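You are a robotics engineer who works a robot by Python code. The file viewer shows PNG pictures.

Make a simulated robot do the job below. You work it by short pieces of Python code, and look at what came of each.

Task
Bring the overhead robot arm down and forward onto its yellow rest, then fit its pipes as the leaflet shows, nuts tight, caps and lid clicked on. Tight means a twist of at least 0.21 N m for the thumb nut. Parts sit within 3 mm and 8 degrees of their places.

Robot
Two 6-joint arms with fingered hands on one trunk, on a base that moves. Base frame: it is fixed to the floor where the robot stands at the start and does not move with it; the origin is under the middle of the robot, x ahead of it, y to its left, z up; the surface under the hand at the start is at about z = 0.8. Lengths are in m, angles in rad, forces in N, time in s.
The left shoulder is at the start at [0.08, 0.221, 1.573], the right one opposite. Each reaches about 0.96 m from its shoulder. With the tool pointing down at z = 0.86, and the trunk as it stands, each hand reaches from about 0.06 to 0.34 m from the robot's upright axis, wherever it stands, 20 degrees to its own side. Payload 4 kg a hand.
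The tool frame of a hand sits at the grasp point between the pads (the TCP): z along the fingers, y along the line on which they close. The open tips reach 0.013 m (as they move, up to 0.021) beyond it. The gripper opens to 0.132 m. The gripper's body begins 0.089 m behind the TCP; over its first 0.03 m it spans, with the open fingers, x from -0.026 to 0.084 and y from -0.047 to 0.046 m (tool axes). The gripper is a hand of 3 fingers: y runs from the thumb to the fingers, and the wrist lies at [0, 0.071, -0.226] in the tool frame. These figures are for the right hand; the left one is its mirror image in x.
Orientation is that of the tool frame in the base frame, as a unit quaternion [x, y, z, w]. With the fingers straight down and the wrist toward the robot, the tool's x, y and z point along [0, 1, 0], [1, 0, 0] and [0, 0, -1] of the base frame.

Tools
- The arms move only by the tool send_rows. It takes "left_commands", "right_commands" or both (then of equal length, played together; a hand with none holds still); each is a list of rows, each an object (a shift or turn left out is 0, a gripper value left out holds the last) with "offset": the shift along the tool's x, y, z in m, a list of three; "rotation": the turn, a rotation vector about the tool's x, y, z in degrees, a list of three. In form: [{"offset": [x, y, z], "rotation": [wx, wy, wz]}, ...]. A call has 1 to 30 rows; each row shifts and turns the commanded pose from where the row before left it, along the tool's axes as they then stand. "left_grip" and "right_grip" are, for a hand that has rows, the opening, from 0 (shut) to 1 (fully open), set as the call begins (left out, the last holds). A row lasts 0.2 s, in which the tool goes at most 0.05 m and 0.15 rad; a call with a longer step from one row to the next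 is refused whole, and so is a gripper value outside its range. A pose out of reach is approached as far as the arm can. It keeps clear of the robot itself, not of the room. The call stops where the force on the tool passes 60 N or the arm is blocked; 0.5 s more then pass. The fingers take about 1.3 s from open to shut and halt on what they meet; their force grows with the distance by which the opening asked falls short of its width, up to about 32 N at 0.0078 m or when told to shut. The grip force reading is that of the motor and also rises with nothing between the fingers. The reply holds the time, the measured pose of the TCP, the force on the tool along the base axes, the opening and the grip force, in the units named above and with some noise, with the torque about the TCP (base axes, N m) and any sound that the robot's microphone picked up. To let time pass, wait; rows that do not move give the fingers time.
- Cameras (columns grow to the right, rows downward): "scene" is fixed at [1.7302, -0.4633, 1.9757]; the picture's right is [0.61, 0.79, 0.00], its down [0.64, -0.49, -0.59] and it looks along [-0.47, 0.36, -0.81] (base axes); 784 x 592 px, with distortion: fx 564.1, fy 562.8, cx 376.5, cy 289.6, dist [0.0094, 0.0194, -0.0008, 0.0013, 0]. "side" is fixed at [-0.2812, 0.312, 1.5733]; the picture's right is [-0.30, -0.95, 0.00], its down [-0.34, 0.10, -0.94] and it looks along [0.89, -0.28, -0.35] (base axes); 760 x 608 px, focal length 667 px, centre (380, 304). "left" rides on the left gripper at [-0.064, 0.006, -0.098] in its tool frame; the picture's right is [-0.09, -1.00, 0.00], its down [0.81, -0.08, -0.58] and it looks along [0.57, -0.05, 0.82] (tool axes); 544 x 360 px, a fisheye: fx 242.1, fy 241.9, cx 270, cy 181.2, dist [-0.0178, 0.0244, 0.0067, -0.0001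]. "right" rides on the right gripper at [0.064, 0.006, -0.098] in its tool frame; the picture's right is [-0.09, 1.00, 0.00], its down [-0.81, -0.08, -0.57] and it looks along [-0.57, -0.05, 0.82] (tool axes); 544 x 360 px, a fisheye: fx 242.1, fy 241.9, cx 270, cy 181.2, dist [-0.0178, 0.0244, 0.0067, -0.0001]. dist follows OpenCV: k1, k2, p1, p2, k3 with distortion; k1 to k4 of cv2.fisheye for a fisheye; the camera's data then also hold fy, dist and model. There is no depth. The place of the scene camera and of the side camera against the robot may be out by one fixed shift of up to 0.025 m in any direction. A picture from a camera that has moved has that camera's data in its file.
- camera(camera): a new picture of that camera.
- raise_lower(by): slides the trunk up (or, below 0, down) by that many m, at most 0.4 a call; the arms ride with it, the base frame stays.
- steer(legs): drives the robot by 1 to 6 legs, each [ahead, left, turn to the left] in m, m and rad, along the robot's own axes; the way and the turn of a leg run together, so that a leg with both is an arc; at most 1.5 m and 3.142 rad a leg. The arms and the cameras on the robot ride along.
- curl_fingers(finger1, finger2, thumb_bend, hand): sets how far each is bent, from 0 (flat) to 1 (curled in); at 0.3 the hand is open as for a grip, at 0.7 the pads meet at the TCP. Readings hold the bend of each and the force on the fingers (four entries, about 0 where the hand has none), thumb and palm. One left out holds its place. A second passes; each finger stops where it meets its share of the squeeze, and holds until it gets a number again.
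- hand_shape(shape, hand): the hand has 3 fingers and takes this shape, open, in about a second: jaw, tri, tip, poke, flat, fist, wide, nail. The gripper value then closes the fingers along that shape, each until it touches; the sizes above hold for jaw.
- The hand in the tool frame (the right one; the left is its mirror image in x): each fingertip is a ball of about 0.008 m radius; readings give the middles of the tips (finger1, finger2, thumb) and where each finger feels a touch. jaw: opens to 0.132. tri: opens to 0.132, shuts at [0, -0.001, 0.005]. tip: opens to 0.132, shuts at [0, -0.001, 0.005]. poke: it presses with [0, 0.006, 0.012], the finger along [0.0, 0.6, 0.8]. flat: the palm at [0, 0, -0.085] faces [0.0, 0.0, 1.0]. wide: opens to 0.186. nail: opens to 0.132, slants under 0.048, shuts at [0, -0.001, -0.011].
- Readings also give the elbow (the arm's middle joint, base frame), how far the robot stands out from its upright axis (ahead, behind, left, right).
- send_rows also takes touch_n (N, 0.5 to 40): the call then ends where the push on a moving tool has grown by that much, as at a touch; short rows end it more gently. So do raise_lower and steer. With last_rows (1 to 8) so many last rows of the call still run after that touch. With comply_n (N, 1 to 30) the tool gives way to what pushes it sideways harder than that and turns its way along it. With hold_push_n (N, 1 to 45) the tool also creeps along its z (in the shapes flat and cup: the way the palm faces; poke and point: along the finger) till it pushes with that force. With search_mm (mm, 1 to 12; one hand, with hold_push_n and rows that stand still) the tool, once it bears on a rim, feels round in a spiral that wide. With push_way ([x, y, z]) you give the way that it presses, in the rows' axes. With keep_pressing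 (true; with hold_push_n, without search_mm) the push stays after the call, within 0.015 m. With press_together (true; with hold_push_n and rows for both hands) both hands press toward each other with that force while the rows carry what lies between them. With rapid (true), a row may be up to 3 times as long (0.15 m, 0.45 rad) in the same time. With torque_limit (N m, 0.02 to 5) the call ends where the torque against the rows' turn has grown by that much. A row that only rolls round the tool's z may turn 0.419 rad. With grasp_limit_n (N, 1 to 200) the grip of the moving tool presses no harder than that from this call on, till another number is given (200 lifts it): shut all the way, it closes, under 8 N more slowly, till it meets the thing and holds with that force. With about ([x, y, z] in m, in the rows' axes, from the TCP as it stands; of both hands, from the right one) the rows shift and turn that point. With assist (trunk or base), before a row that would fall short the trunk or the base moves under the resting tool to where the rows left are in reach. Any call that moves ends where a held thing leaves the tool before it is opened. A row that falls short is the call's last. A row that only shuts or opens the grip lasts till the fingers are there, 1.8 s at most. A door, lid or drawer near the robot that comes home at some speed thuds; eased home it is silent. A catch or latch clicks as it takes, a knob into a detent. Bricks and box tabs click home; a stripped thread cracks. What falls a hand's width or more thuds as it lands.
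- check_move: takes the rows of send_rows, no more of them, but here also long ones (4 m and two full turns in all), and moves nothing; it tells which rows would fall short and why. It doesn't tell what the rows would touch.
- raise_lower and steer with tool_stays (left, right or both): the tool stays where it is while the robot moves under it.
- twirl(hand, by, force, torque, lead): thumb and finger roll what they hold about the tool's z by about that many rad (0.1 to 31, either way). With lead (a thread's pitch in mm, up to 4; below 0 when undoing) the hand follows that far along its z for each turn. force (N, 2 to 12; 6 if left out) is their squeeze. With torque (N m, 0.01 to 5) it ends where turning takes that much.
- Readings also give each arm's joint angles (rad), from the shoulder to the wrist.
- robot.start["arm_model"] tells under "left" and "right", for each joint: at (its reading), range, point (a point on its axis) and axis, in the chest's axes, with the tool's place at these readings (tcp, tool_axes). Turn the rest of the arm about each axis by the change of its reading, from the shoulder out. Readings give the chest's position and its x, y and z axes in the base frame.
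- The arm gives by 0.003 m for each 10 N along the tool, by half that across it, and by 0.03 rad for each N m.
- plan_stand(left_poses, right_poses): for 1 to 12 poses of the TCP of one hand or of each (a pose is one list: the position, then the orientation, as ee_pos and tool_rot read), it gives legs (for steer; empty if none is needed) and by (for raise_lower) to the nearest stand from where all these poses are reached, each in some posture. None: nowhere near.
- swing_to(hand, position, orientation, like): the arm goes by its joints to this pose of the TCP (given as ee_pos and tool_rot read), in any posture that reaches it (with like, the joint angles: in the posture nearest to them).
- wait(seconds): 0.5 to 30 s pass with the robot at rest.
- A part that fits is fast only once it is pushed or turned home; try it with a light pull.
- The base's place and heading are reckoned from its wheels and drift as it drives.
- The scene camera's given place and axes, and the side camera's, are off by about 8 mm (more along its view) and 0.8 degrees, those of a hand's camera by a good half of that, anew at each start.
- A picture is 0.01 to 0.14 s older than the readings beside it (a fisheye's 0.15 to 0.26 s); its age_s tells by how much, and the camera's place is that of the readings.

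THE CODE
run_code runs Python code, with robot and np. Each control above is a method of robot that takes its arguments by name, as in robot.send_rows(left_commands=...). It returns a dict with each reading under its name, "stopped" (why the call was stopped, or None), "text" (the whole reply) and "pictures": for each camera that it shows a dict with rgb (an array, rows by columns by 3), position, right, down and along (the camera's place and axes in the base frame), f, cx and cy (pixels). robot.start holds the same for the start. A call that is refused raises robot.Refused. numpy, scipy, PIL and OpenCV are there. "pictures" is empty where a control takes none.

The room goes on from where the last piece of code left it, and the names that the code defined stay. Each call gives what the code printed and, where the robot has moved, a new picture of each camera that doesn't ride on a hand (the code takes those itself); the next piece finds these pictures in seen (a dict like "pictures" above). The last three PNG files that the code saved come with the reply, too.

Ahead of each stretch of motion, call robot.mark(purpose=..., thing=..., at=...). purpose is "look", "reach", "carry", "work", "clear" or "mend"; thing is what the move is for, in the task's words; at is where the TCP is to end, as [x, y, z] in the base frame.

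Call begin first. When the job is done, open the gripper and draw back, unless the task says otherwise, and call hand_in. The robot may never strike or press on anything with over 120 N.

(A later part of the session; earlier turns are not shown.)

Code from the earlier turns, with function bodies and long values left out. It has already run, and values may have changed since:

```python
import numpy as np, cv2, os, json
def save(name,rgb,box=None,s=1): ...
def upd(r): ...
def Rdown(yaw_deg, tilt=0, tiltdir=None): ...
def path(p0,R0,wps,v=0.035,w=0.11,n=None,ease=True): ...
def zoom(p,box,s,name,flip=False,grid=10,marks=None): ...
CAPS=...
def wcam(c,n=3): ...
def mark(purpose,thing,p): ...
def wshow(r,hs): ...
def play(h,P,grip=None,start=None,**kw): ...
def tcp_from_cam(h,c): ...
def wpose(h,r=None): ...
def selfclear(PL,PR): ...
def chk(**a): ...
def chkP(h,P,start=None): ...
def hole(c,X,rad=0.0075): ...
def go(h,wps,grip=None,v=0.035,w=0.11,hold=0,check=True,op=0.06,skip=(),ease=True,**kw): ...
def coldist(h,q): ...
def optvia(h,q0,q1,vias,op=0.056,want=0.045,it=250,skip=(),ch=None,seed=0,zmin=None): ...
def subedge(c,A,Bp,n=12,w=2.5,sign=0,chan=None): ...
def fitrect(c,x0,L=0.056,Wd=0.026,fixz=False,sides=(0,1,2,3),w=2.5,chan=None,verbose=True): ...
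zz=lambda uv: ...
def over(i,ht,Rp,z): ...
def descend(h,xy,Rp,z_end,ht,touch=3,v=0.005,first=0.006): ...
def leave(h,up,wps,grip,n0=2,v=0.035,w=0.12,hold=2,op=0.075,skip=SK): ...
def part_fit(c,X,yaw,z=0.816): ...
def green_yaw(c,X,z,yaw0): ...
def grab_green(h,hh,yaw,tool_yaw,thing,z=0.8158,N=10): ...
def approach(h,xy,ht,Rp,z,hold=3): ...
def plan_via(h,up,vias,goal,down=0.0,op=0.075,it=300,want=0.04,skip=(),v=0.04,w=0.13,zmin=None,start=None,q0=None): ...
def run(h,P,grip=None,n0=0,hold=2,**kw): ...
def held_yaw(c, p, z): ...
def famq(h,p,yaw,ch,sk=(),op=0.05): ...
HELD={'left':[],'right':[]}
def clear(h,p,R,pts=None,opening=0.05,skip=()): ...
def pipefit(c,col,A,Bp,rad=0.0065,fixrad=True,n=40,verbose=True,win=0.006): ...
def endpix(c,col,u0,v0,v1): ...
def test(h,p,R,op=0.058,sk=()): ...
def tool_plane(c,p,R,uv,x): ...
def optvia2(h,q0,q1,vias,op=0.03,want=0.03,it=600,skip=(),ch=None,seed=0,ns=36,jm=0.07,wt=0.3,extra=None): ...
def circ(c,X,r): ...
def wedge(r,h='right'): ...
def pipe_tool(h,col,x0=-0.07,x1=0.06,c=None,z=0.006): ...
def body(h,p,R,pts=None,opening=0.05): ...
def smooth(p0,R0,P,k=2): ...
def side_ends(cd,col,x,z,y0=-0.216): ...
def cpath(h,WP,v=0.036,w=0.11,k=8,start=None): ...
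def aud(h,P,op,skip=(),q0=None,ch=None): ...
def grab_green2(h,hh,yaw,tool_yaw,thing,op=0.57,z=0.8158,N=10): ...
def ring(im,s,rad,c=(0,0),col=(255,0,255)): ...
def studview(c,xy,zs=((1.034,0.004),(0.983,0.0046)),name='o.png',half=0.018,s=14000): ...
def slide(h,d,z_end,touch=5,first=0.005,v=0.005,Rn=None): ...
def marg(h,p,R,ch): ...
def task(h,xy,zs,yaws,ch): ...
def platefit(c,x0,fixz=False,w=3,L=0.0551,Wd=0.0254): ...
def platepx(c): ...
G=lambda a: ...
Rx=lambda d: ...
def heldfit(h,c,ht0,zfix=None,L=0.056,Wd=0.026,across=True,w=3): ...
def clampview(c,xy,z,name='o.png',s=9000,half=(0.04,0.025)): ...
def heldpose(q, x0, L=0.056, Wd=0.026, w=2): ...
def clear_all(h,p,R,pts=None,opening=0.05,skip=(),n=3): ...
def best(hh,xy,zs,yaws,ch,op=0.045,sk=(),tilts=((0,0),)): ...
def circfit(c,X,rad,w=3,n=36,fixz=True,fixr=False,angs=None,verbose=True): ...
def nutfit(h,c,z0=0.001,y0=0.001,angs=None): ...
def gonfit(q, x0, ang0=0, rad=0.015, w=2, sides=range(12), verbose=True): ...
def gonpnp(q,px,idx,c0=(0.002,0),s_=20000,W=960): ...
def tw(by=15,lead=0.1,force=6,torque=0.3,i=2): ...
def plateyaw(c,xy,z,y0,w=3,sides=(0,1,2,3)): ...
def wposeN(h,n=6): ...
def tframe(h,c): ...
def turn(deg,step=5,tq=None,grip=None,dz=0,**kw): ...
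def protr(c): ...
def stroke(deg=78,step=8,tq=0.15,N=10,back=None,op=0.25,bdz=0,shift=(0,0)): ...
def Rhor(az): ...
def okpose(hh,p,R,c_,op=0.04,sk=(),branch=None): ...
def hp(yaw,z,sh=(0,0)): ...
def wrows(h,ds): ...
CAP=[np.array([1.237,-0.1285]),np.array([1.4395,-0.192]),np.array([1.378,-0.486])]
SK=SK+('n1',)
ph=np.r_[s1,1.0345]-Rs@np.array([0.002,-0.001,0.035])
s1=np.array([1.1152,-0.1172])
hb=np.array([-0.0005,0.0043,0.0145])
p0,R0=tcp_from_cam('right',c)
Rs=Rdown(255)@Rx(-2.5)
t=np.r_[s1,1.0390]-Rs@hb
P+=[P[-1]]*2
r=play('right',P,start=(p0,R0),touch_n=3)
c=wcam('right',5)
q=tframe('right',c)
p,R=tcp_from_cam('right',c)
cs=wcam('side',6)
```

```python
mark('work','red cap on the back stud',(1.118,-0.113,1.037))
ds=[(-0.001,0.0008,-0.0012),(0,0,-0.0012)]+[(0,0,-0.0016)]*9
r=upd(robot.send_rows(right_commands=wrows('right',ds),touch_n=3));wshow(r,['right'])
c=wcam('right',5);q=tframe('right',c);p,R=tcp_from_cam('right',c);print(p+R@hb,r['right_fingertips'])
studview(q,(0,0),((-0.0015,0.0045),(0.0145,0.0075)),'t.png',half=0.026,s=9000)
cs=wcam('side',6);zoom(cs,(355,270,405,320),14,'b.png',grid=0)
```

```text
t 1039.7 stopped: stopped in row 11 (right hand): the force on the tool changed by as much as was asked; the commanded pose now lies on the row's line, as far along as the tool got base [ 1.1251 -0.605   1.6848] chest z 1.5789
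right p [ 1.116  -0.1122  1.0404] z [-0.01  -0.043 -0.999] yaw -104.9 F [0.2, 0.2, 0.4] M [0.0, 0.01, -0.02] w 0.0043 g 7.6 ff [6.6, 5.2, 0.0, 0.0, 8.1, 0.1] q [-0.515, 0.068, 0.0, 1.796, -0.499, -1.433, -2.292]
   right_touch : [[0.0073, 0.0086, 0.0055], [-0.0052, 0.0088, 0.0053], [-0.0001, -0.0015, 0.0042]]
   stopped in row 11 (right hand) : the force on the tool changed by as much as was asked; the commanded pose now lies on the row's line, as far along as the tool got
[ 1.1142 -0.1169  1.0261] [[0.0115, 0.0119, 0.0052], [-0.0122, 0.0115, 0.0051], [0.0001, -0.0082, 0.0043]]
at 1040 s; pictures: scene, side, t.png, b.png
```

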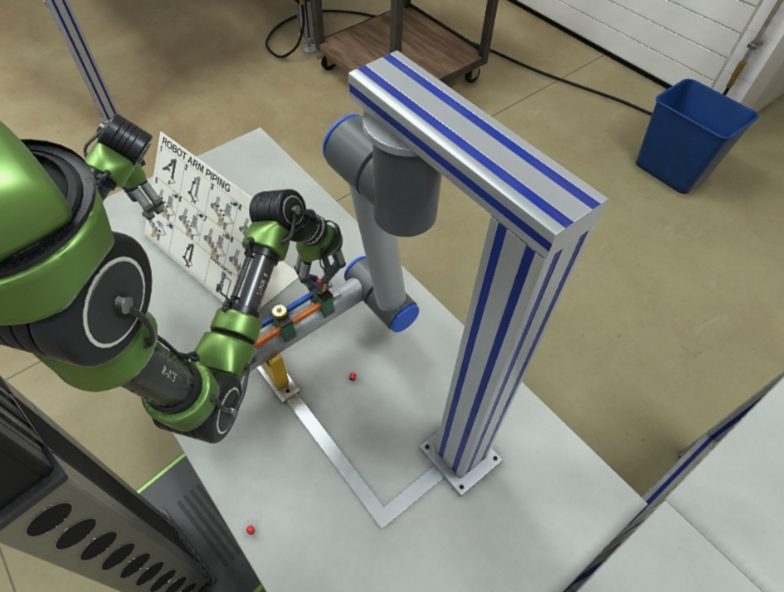

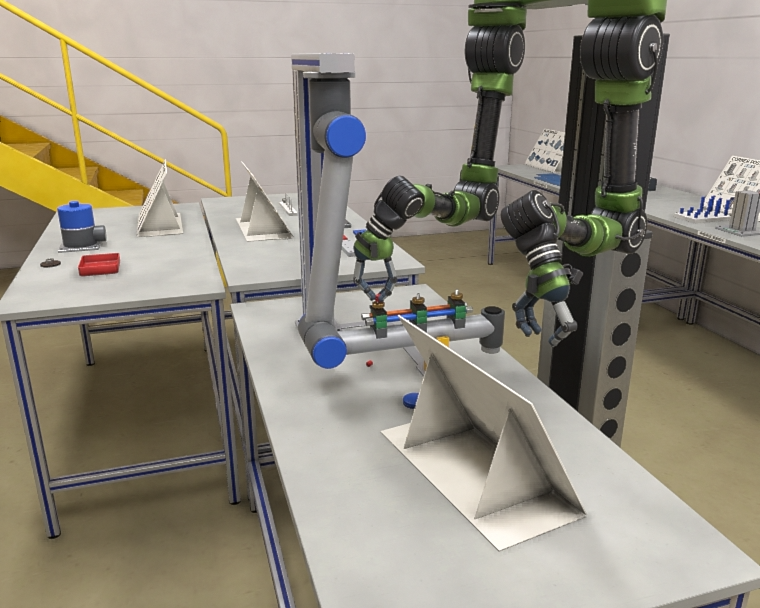

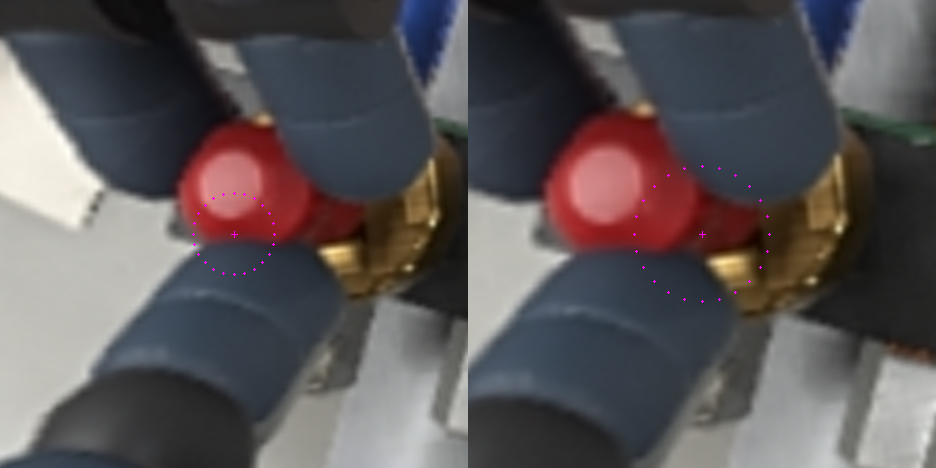

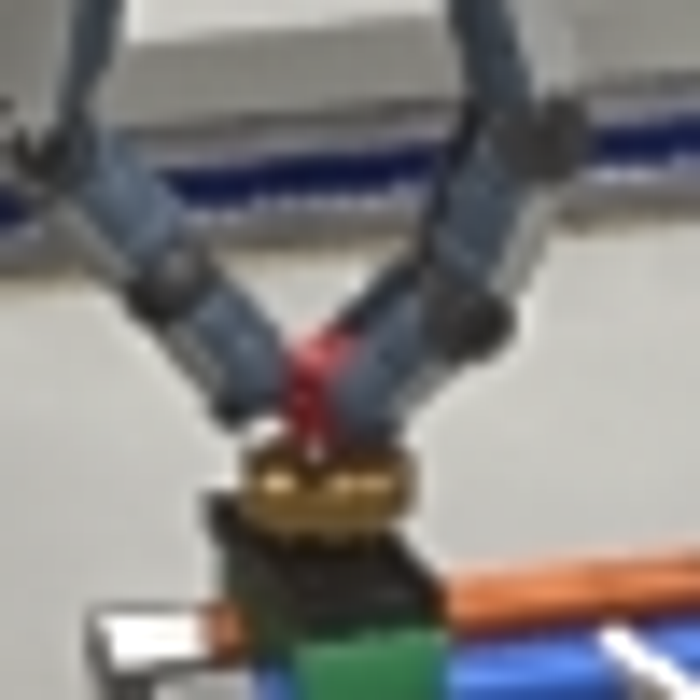

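```python
r=upd(robot.send_rows(right_commands=[{},{}]+wrows('right',[(0,0,-0.0008)]*9),right_grip=0,grasp_limit_n=18,touch_n=12));wshow(r,['right']);print(r['text'][-400:])
c=wcam('right',5);q=tframe('right',c);p,R=tcp_from_cam('right',c);print(p+R@hb,r['right_fingertips'])
studview(q,(0,0),((-0.0015,0.0045),(0.0145,0.0075)),'t.png',half=0.026,s=9000)
cs=wcam('side',6);zoom(cs,(355,270,405,320),14,'b.png',grid=0)
```

```text
t 1042.2 stopped: None base [ 1.1251 -0.605   1.6848] chest z 1.579
right p [ 1.1165 -0.1116  1.0371] z [-0.011 -0.041 -0.999] yaw -105.0 F [1.0, 3.3, 9.0] M [-0.04, 0.01, -0.03] w 0.0045 g 18.3 ff [12.3, 11.8, 0.0, 0.0, 20.5, 0.0] q [-0.515, 0.066, 0.0, 1.789, -0.501, -1.422, -2.286]
   right_touch : [[0.0073, 0.0093, 0.006], [-0.0078, 0.0083, 0.0045], [0.0002, -0.0023, 0.0034]]
   heard : snap
1, -1.422, -2.286]
right_elbow: [1.2964, -0.4425, 1.2064]
right joints allow a turn about the tool's z of: [1.047, -0.524]
trunk travel left (down, up): [-0.832, 0.008]
robot x, y, heading: [1.1223, -0.6025, 1.696]
stands out: [0.544, 0.29, 0.453, 0.318]
chest position: [1.123, -0.5988, 1.579]
chest axes: [[-0.1241, 0.9923, -0.0012], [-0.9923, -0.1241, -0.0004], [-0.0006, 0.0011, 1.0]]
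heard: snap
[ 1.1147 -0.1163  1.0228] [[0.0109, 0.0096, 0.0047], [-0.0118, 0.0109, 0.0041], [0.0009, -0.0062, 0.0037]]
at 1042 s; pictures: scene, side, t.png, b.png
```

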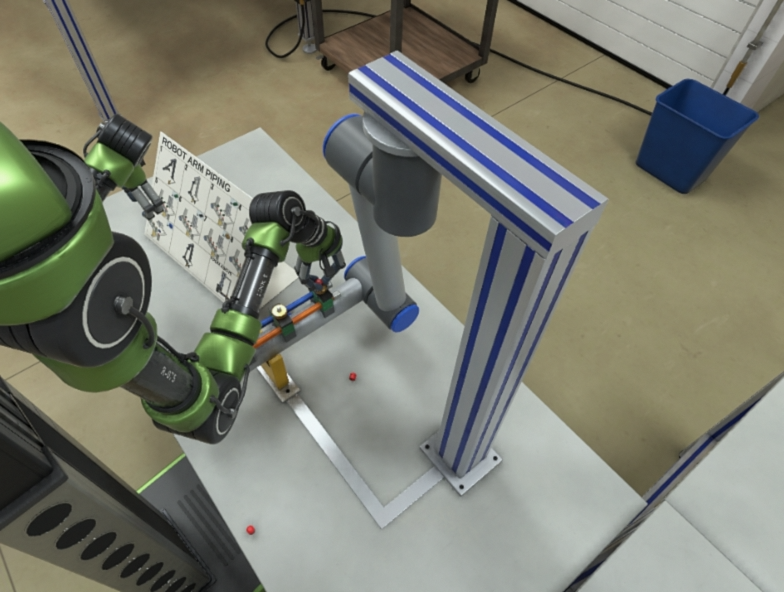

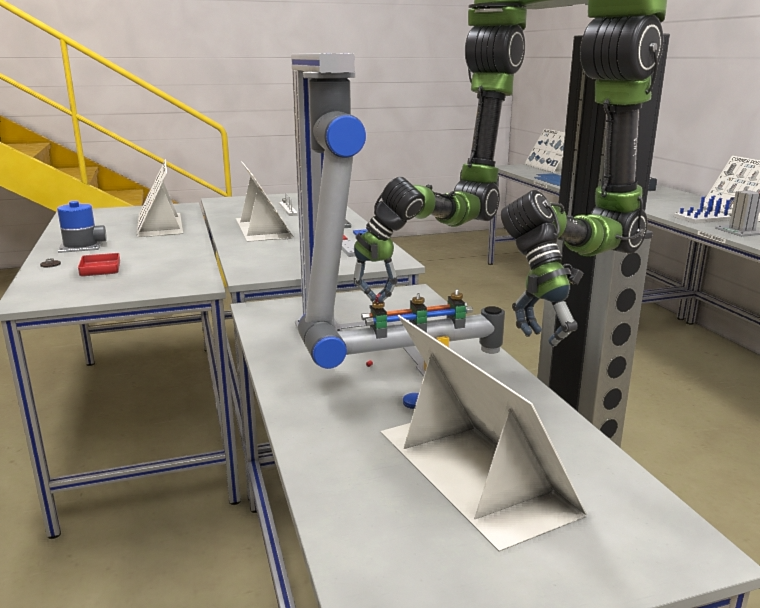

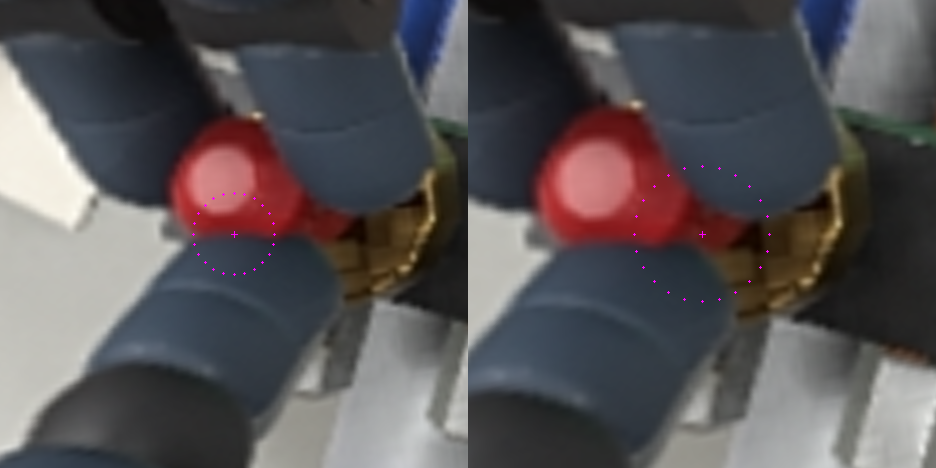

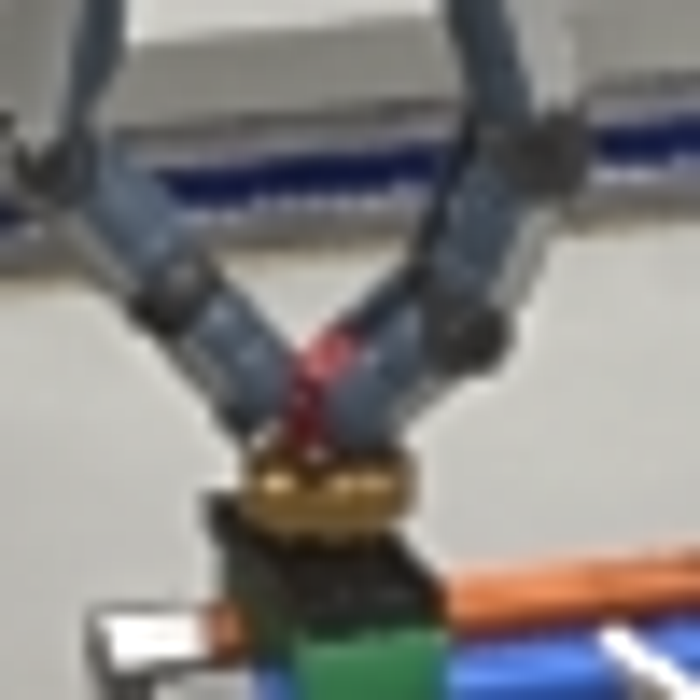

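```python
r=upd(robot.send_rows(right_commands=wrows('right',[(0,0.0003,0.0011)]*4+[(0,0,0)]*2)));wshow(r,['right'])
c=wcam('right',3);q=tframe('right',c)
studview(q,(0,0),((-0.0015,0.0045),(0.0145,0.0075)),'t.png',half=0.026,s=9000)
```

```text
t 1043.5 stopped: None base [ 1.1251 -0.605   1.6848] chest z 1.5789
right p [ 1.117  -0.112   1.0382] z [-0.008 -0.044 -0.999] yaw -105.0 F [-0.3, 2.0, -0.4] M [0.0, -0.01, 0.0] w 0.004 g 17.9 ff [12.3, 11.2, 0.1, 0.0, 18.4, 0.0] q [-0.517, 0.068, 0.0, 1.791, -0.501, -1.429, -2.288]
   left_mean force : [-0.06, -0.12, -0.38]
   right_mean force : [-0.09, 2.22, 0.76]
   right_touch : [[0.0067, 0.0088, 0.005], [-0.0063, 0.0094, 0.0041], [-0.0005, -0.0028, 0.0042]]
at 1044 s; pictures: scene, side, t.png
```

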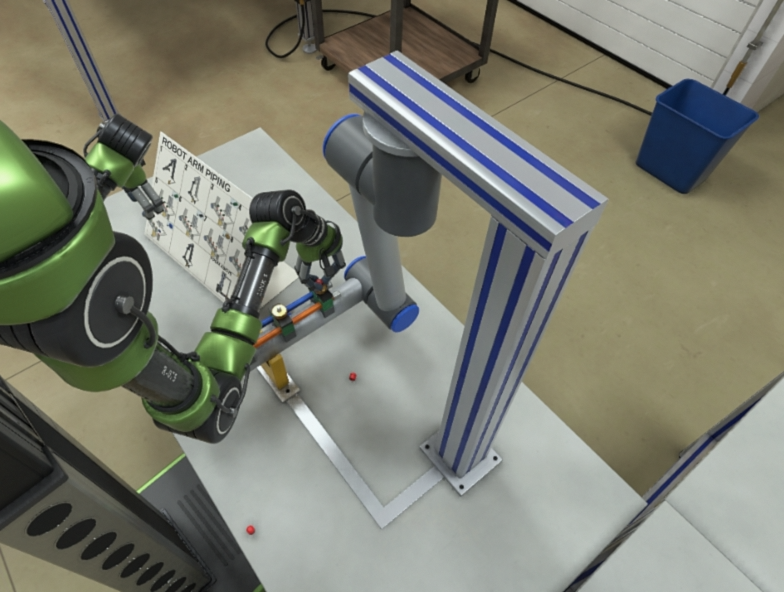

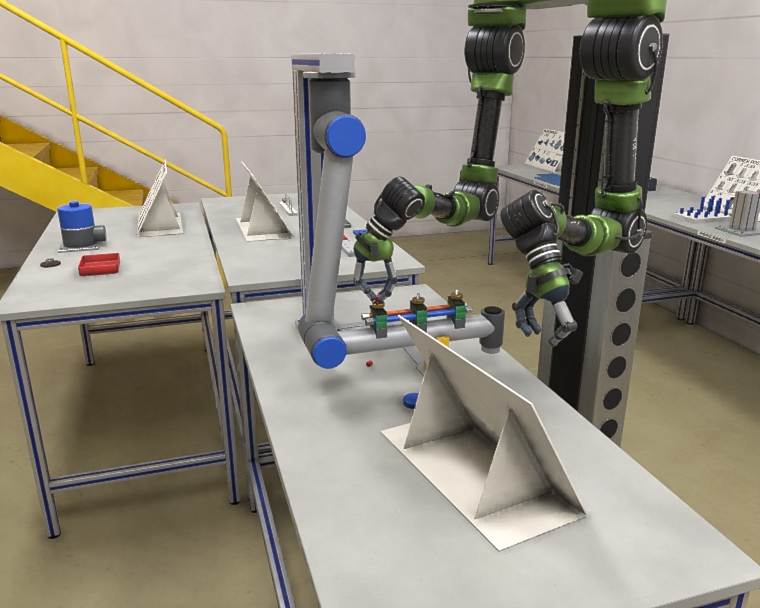

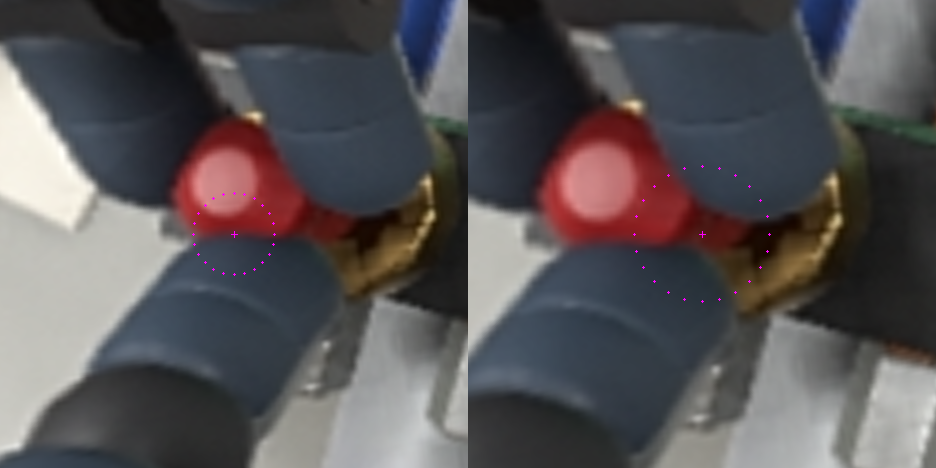

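```python
r=upd(robot.send_rows(right_commands=wrows('right',[(0,0.0002,0.0008)]*2+[(0,0,0)]*3)));wshow(r,['right'])
c=wcam('right',3);q=tframe('right',c)
studview(q,(0,0),((-0.0015,0.0045),(0.0145,0.0075)),'t.png',half=0.026,s=9000)
```

```text
t 1044.6 stopped: None base [ 1.125  -0.605   1.6848] chest z 1.58
right p [ 1.1171 -0.1119  1.0386] z [-0.009 -0.044 -0.999] yaw -105.0 F [-2.1, 1.8, -2.9] M [0.03, 0.03, -0.04] w 0.004 g 18.1 ff [11.3, 12.1, 0.0, 0.0, 17.2, 0.0] q [-0.515, 0.066, 0.0, 1.794, -0.499, -1.429, -2.29]
   left_mean force : [-0.14, -0.01, 0.36]
   right_mean force : [-1.32, 1.96, -3.18]
   right_touch : [[0.0072, 0.0083, 0.0048], [-0.0071, 0.0087, 0.0048], [-0.0002, -0.0026, 0.0035]]
at 1045 s; pictures: scene, side, t.png
```

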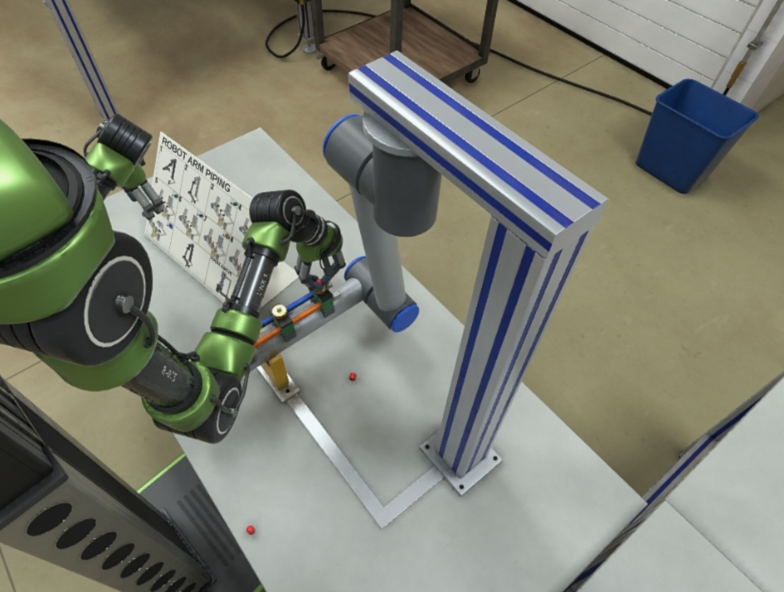

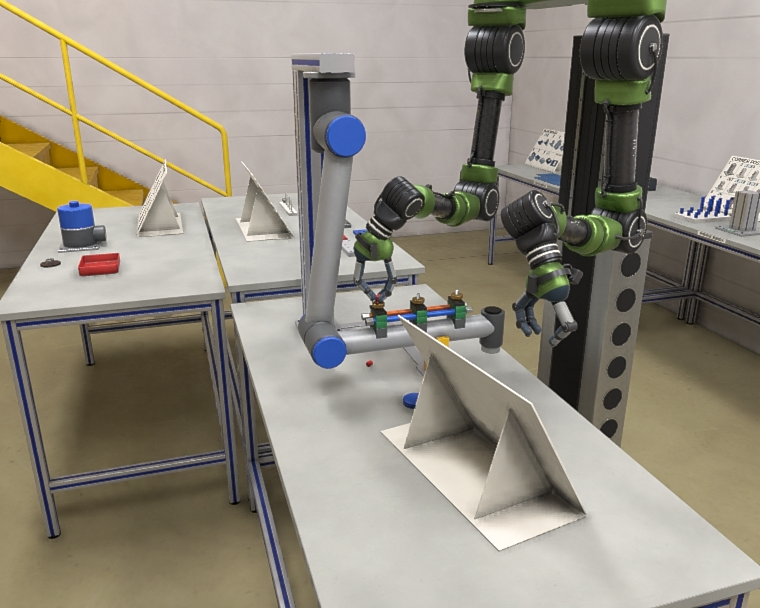

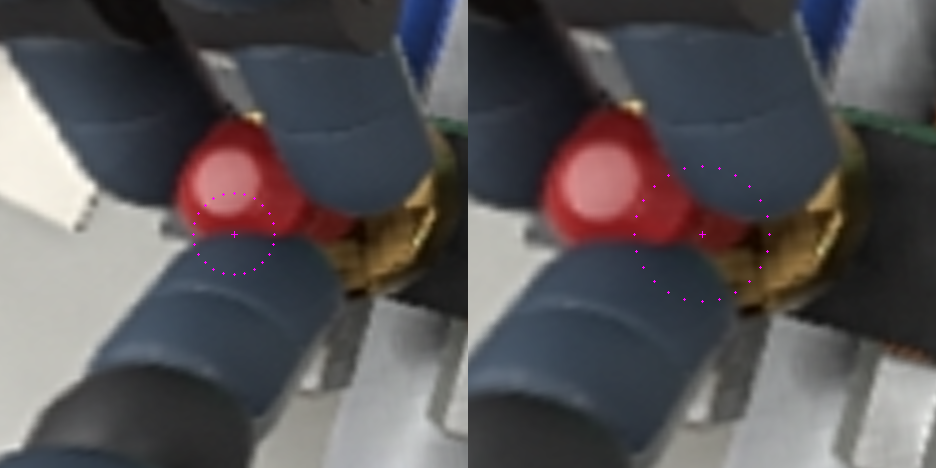

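```python
CAPS['k1']=(np.array([1.115,-0.117,1.028]),np.array([1.115,-0.117,1.034]),0.008);SK=SK+('k1',)
p0,R0=wpose('right')
Rg=Rdown(160)@Rx(-1)
ph=np.r_[CAP[2],0.850]
P=[(p0+[0,0,-0.001],R0),(p0+[0,0,-0.0005],R0),(p0+[0,0,0.006],R0)]
P+=cpath('right',[(p0+[0.004,-0.002,0.03],253),((1.18,-0.15,1.075),240),((1.33,-0.30,1.02),195),(np.r_[CAP[2]+[0,0.03],0.92],165),(ph,Rg)],start=P[-1],v=0.04,k=8)
P+=[P[-1]]*2
aud('right',P,0.035,skip=('n1','p1','s1','u1','k1'));print(len(P),chkP('right',P,(p0,R0)))
print([p.round(3).tolist() for p,_ in P[:8]])
```

```text
right 23 clear [33, 34, 37, 32, 25, 41, 62, 76, 88, 104, 123, 133, 137, 143, 154, 169, 170, 171, 152, 124, 111, 111, 111] (0.025, 'fing-upper') ikerr 0.0001 jm 0.25 col 0.124 dq 0.16 qend [-0.38 -0.77  0.    1.8  -0.43 -1.58 -0.61]
23 True
[[1.117, -0.112, 1.038], [1.117, -0.112, 1.038], [1.117, -0.112, 1.045], [1.122, -0.115, 1.063], [1.147, -0.129, 1.073], [1.177, -0.149, 1.075], [1.203, -0.167, 1.073], [1.227, -0.187, 1.069]]
at 1045 s; pictures: scene, side
```

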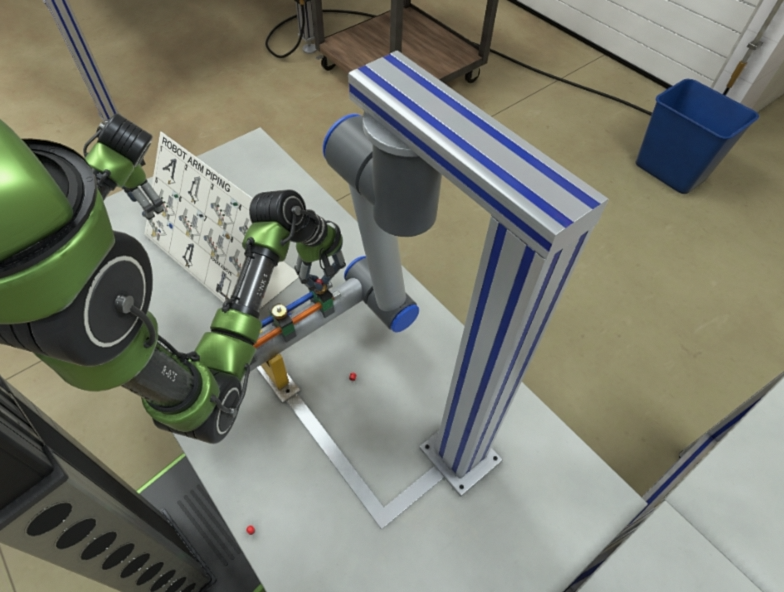

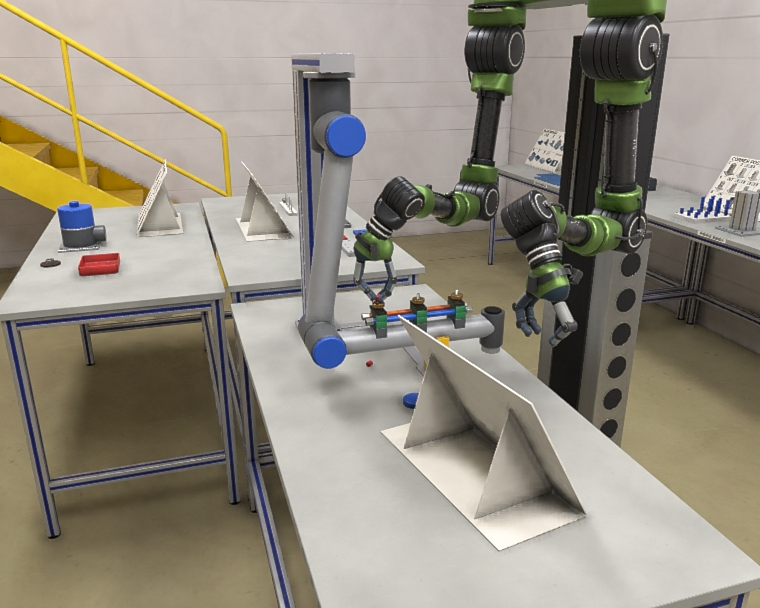

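```python
mark('reach','red cap',np.r_[CAP[2],0.815])
r=play('right',P,grip=0.24,start=(p0,R0))
c=wcam('right');save('a.png',c['rgb'],s=2);print(r['right_fingertips'])
studview(c,CAP[2],((0.8170,0.004),(0.8005,0.0075)),'o.png',half=0.02,s=11000)
cs=wcam('side',6);zoom(cs,(355,270,475,330),8,'b.png',grid=0)
```

```text
t 1050.3 stopped: None base [ 1.1251 -0.605   1.6848] chest z 1.5807
right p [ 1.3758 -0.4869  0.8532] z [-0.018  0.006 -1.   ] yaw 160.0 F [0.0, -0.6, -0.6] M [0.01, -0.04, -0.01] w 0.0332 g 0.2 ff [0.0, 0.0, 0.1, 0.0, 0.1, 0.0] q [-0.522, -0.775, 0.0, 1.82, -0.356, -1.635, -0.499]
   left_mean force : [-0.02, -0.21, -0.18]
   right_mean force : [0.0, 0.1, -0.25]
[[0.0121, 0.0233, 0.006], [-0.0122, 0.0238, 0.0053], [-0.0006, -0.0254, 0.0044]]
at 1050 s; pictures: scene, side, a.png, o.png, b.png
```

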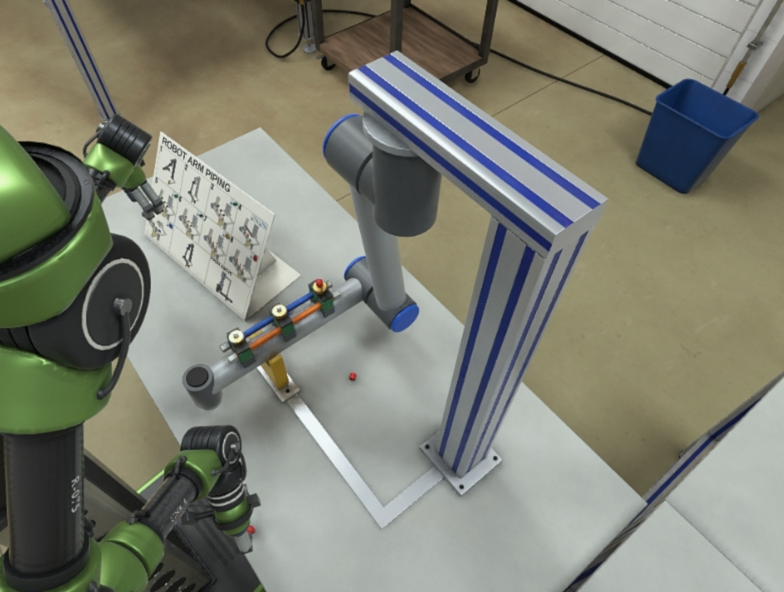

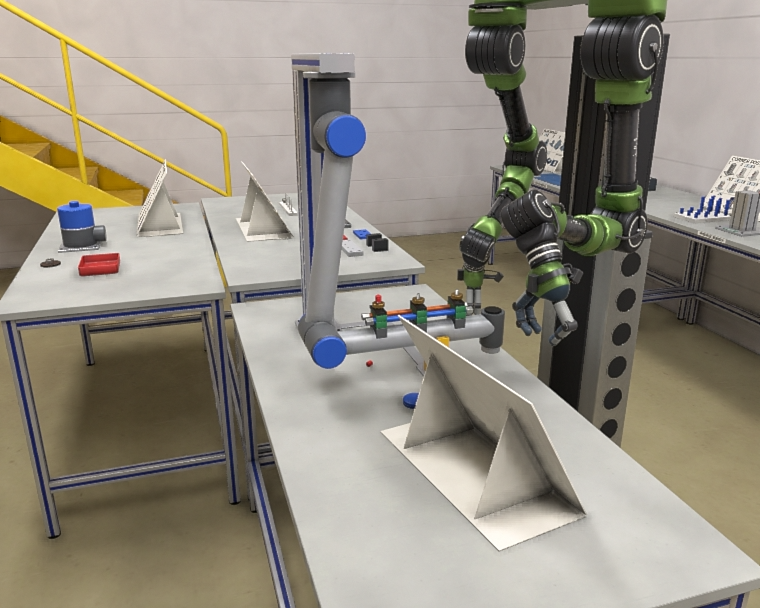

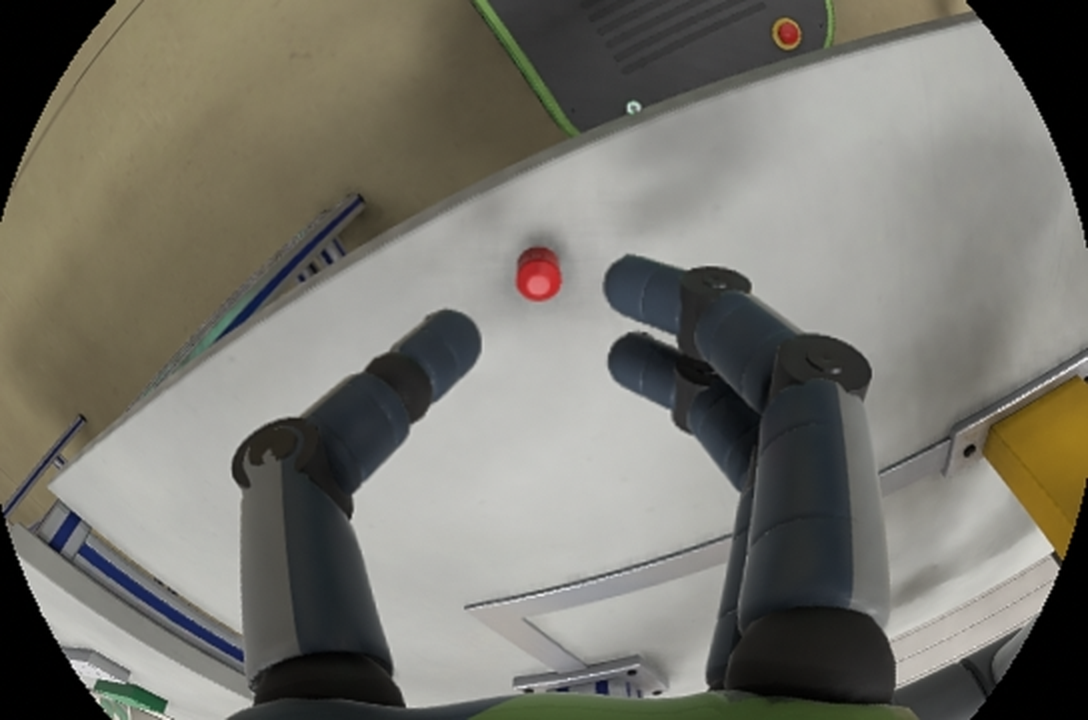

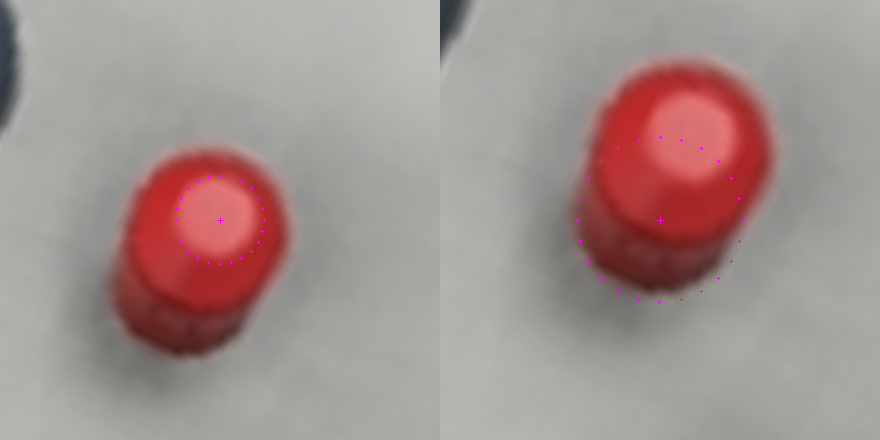

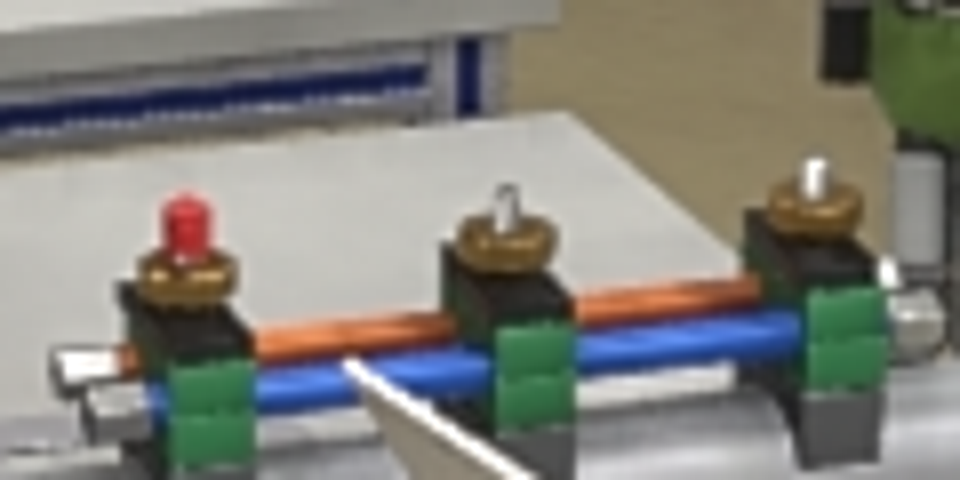

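```python
cp=np.array([1.3775,-0.4855])
p0,R0=tcp_from_cam('right',c);Rg=Rdown(160)@Rx(-1)
t=np.r_[cp,0.8105]-Rg@np.array([0,0.002,0.005])
P=[(np.r_[t[:2],z],Rg) for z in (0.845,0.834,0.826,0.821,0.818,0.816)]
P+=[P[-1]]*2
r=play('right',P,grip=0.19,start=(p0,R0),touch_n=3)
c=wcam('right');q=tframe('right',c);print(r['right_fingertips'])
studview(q,(0,0),((-0.0015,0.004),(0.015,0.0075)),'o.png',half=0.026,s=9000)
```

```text
t 1052.5 stopped: None base [ 1.1251 -0.605   1.6848] chest z 1.5807
right p [ 1.3805 -0.4871  0.8145] z [-0.017  0.004 -1.   ] yaw 159.8 F [0.3, 0.2, 0.4] M [0.03, -0.01, 0.03] w 0.0249 g 0.1 ff [0.1, 0.1, 0.1, 0.1, 0.0, 0.0] q [-0.428, -0.714, 0.0, 1.667, -0.407, -1.52, -0.539]
   left_mean force : [-0.01, 0.13, 0.06]
   right_mean force : [0.5, -0.1, -0.33]
[[0.0113, 0.0215, 0.0051], [-0.0118, 0.0208, 0.0061], [0.0006, -0.021, 0.0042]]
at 1053 s; pictures: scene, side, o.png
```

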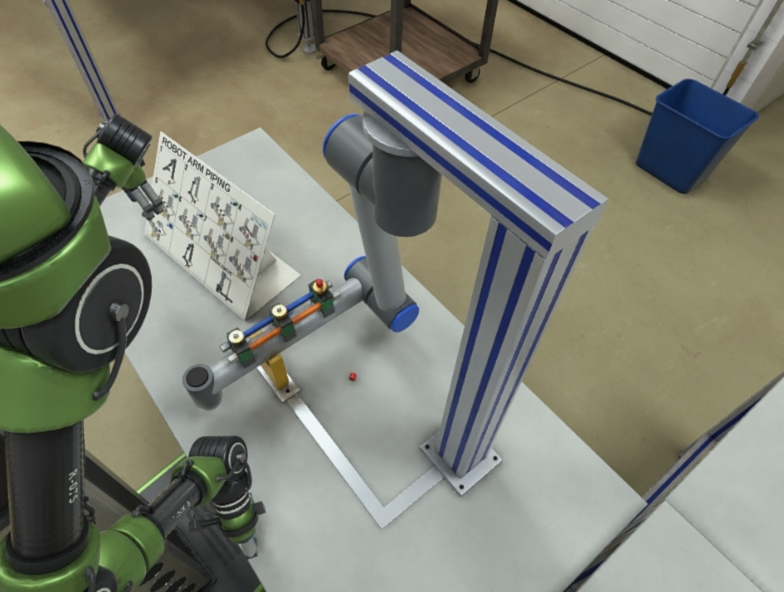

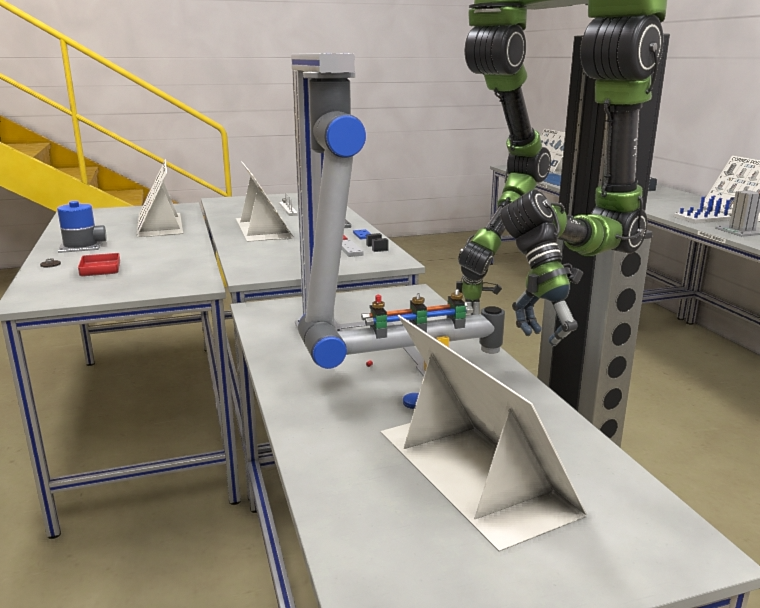

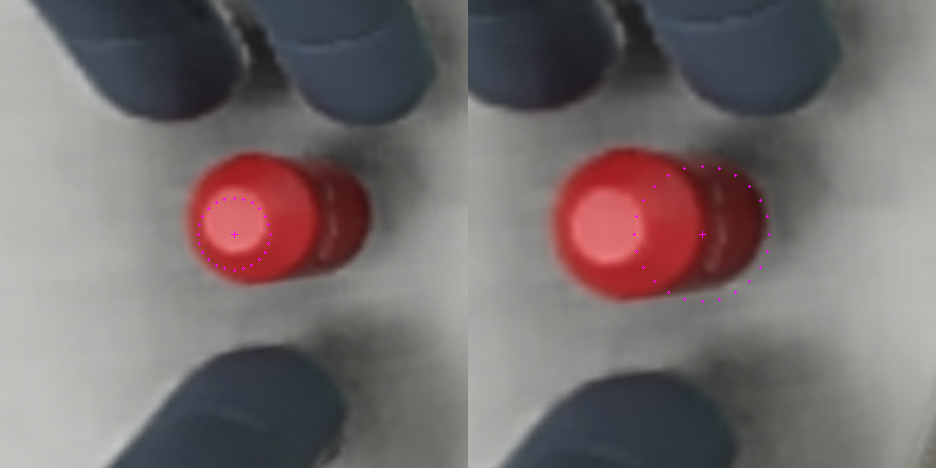

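```python
r=upd(robot.send_rows(right_commands=[{'offset':[-0.0004,0,0.0008]},{},{},{},{}],right_grip=0,grasp_limit_n=10));wshow(r,['right'])
c=wcam('right');q=tframe('right',c);print(r['right_fingertips'])
studview(q,(0,0),((-0.0015,0.004),(0.0145,0.0075)),'g.png',half=0.026,s=9000)
assert r['right_grasp_force']>4
p0,R0=wpose('right');Rs=Rdown(255)@Rx(-2.5)
s2=np.array([1.1155,-0.2160])
ph=np.r_[s2,1.0345]-Rs@np.array([0.001,0.0,0.034])
P=[(p0+[0,0,0.004],R0),(p0+[0,0,0.014],R0)]
P+=cpath('right',[(p0+[-0.002,0.02,0.09],165),((1.32,-0.32,1.02),200),((1.18,-0.225,1.085),243),(ph,Rs)],start=P[-1],v=0.035,k=8)
P+=[P[-1]]*2
aud('right',P,0.01);print(len(P));assert chkP('right',P,(p0,R0))
mark('carry','red cap',ph-[0,0,0.03])
r=play('right',P,start=(p0,R0))
c=wcam('right',5);q=tframe('right',c);print(r['right_fingertips'])
studview(q,(0,0),((-0.0015,0.004),(0.0145,0.0075)),'t.png',half=0.026,s=9000)
studview(c,s2,((1.0345,0.004),(1.0205,0.0147)),'o.png',half=0.022,s=11000)
```

```text
t 1054.7 stopped: None base [ 1.1251 -0.605   1.6848] chest z 1.5807
right p [ 1.3798 -0.4865  0.8133] z [-0.017  0.004 -1.   ] yaw 159.9 F [0.7, -1.1, 0.3] M [0.02, -0.02, -0.01] w 0.0054 g 9.4 ff [5.7, 3.8, 0.0, 0.1, 9.2, 0.0] q [-0.424, -0.712, 0.0, 1.663, -0.408, -1.517, -0.541]
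   left_mean force : [-0.09, 0.16, 0.07]
   right_mean force : [0.49, -0.02, 0.33]
   right_touch : [[0.0069, 0.0059, 0.0048], [-0.0059, 0.0059, 0.0057], [0.0012, -0.0047, 0.0043]]
[[0.0119, 0.0093, 0.0052], [-0.0121, 0.0085, 0.0052], [0.0001, -0.011, 0.003]]
right 23 clear [78, 88, 105, 137, 168, 175, 171, 168, 154, 142, 134, 129, 125, 118, 104, 89, 72, 56, 36, 25, 23, 23, 23] (0.023, 'fing-s2') ikerr 0.0 jm 0.25 col 0.143 dq 0.14 qend [-0.69 -0.1   0.    2.05 -0.56 -1.59 -2.19]
23
t 1060.2 stopped: None base [ 1.1251 -0.605   1.6848] chest z 1.5794
right p [ 1.1143 -0.2129  1.0691] z [-0.015 -0.044 -0.999] yaw -105.2 F [0.2, -0.6, -0.8] M [-0.03, 0.02, 0.03] w 0.0055 g 10.3 ff [6.4, 4.7, 0.0, 0.0, 8.5, 0.0] q [-0.7, -0.108, 0.0, 2.072, -0.564, -1.606, -2.189]
   left_mean force : [0.03, -0.07, -0.12]
   right_mean force : [-0.18, 0.11, -0.06]
   right_touch : [[0.0069, 0.0064, 0.0045], [-0.0069, 0.0049, 0.0043], [0.0012, -0.005, 0.0044]]
[[0.0119, 0.0093, 0.0052], [-0.0121, 0.0085, 0.0052], [0.0001, -0.011, 0.003]]
at 1060 s; pictures: scene, side, g.png, t.png, o.png
```

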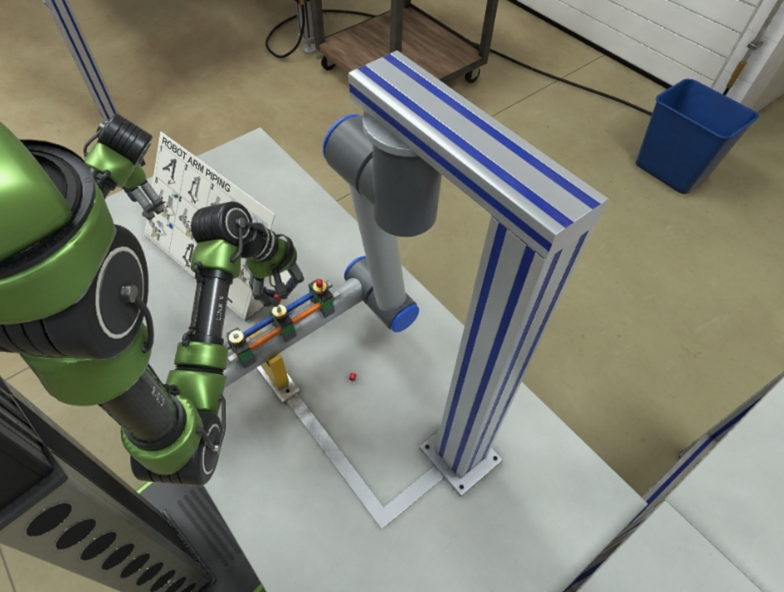

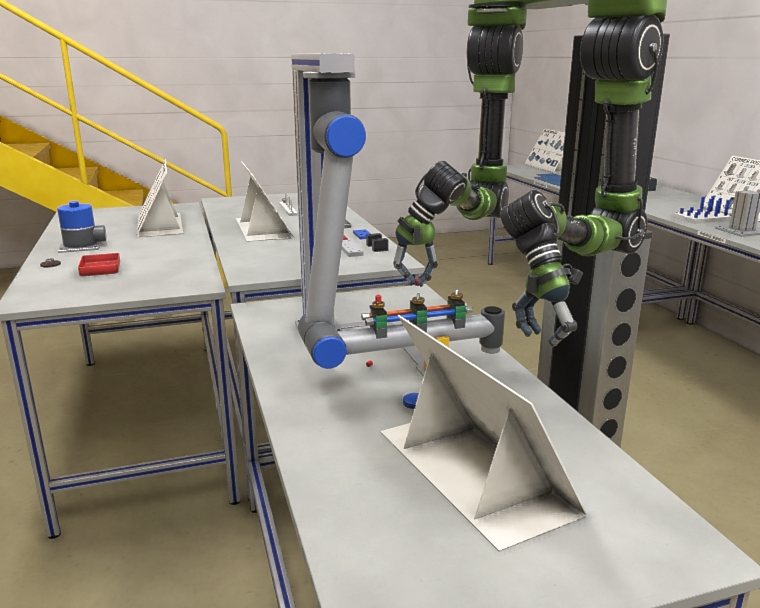

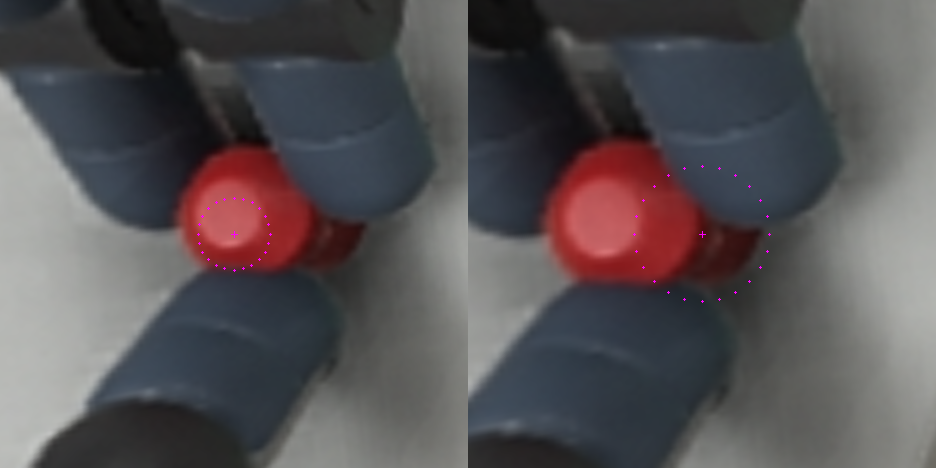

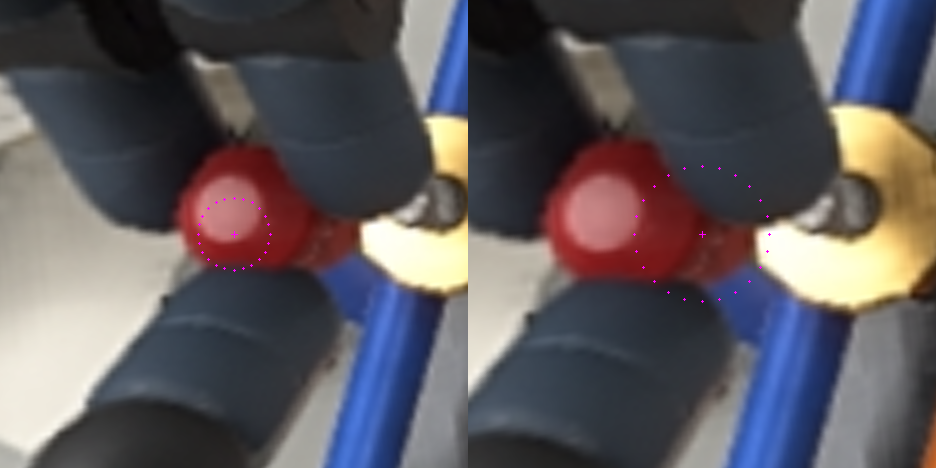

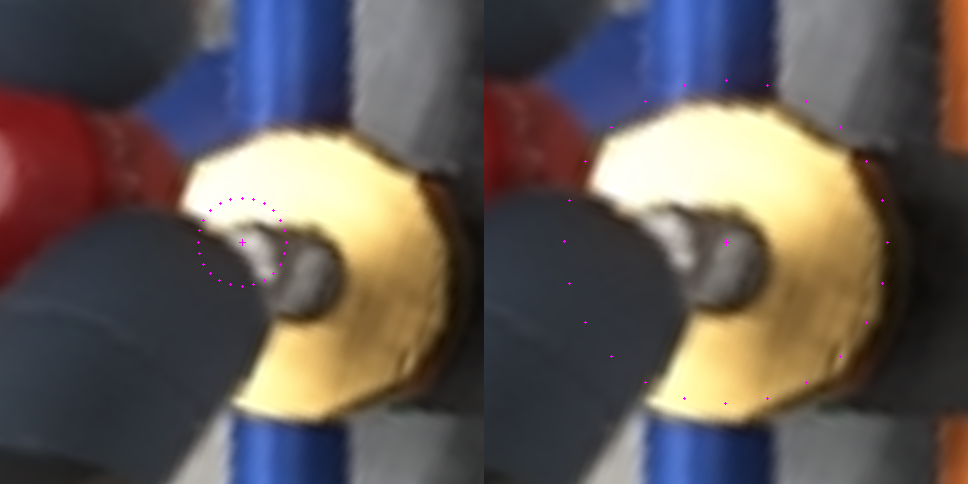

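```python
s2=np.array([1.1150,-0.2177]);hb=np.array([-0.0007,0.0018,0.0138])
p0,R0=tcp_from_cam('right',c);Rs=Rdown(255)@Rx(-2.5)
t=np.r_[s2,1.0390]-Rs@hb
P=path(p0,R0,[(t+[0,0,0.006],Rs),(t,Rs)],v=0.007,ease=False);P+=[P[-1]]*2
r=play('right',P,start=(p0,R0),touch_n=3)
c=wcam('right',5);q=tframe('right',c);p,R=tcp_from_cam('right',c);print(p+R@hb)
studview(c,(p+R@hb)[:2],((1.0345,0.004),(1.0205,0.0147)),'o.png',half=0.022,s=11000)
```

```text
t 1061.4 stopped: None base [ 1.1251 -0.605   1.6848] chest z 1.5794
right p [ 1.1157 -0.2165  1.0535] z [-0.007 -0.038 -0.999] yaw -104.7 F [-0.3, 0.2, -1.4] M [0.02, 0.0, 0.03] w 0.0051 g 10.4 ff [6.6, 4.8, 0.1, 0.0, 8.4, 0.0] q [-0.707, -0.133, 0.0, 2.044, -0.571, -1.562, -2.164]
   left_mean force : [-0.08, -0.45, -0.22]
   right_mean force : [0.13, 0.31, -0.32]
   right_touch : [[0.0069, 0.0059, 0.0049], [-0.0072, 0.0051, 0.0053], [0.0008, -0.0054, 0.0037]]
[ 1.1145 -0.2186  1.0397]
at 1061 s; pictures: scene, side, o.png
```

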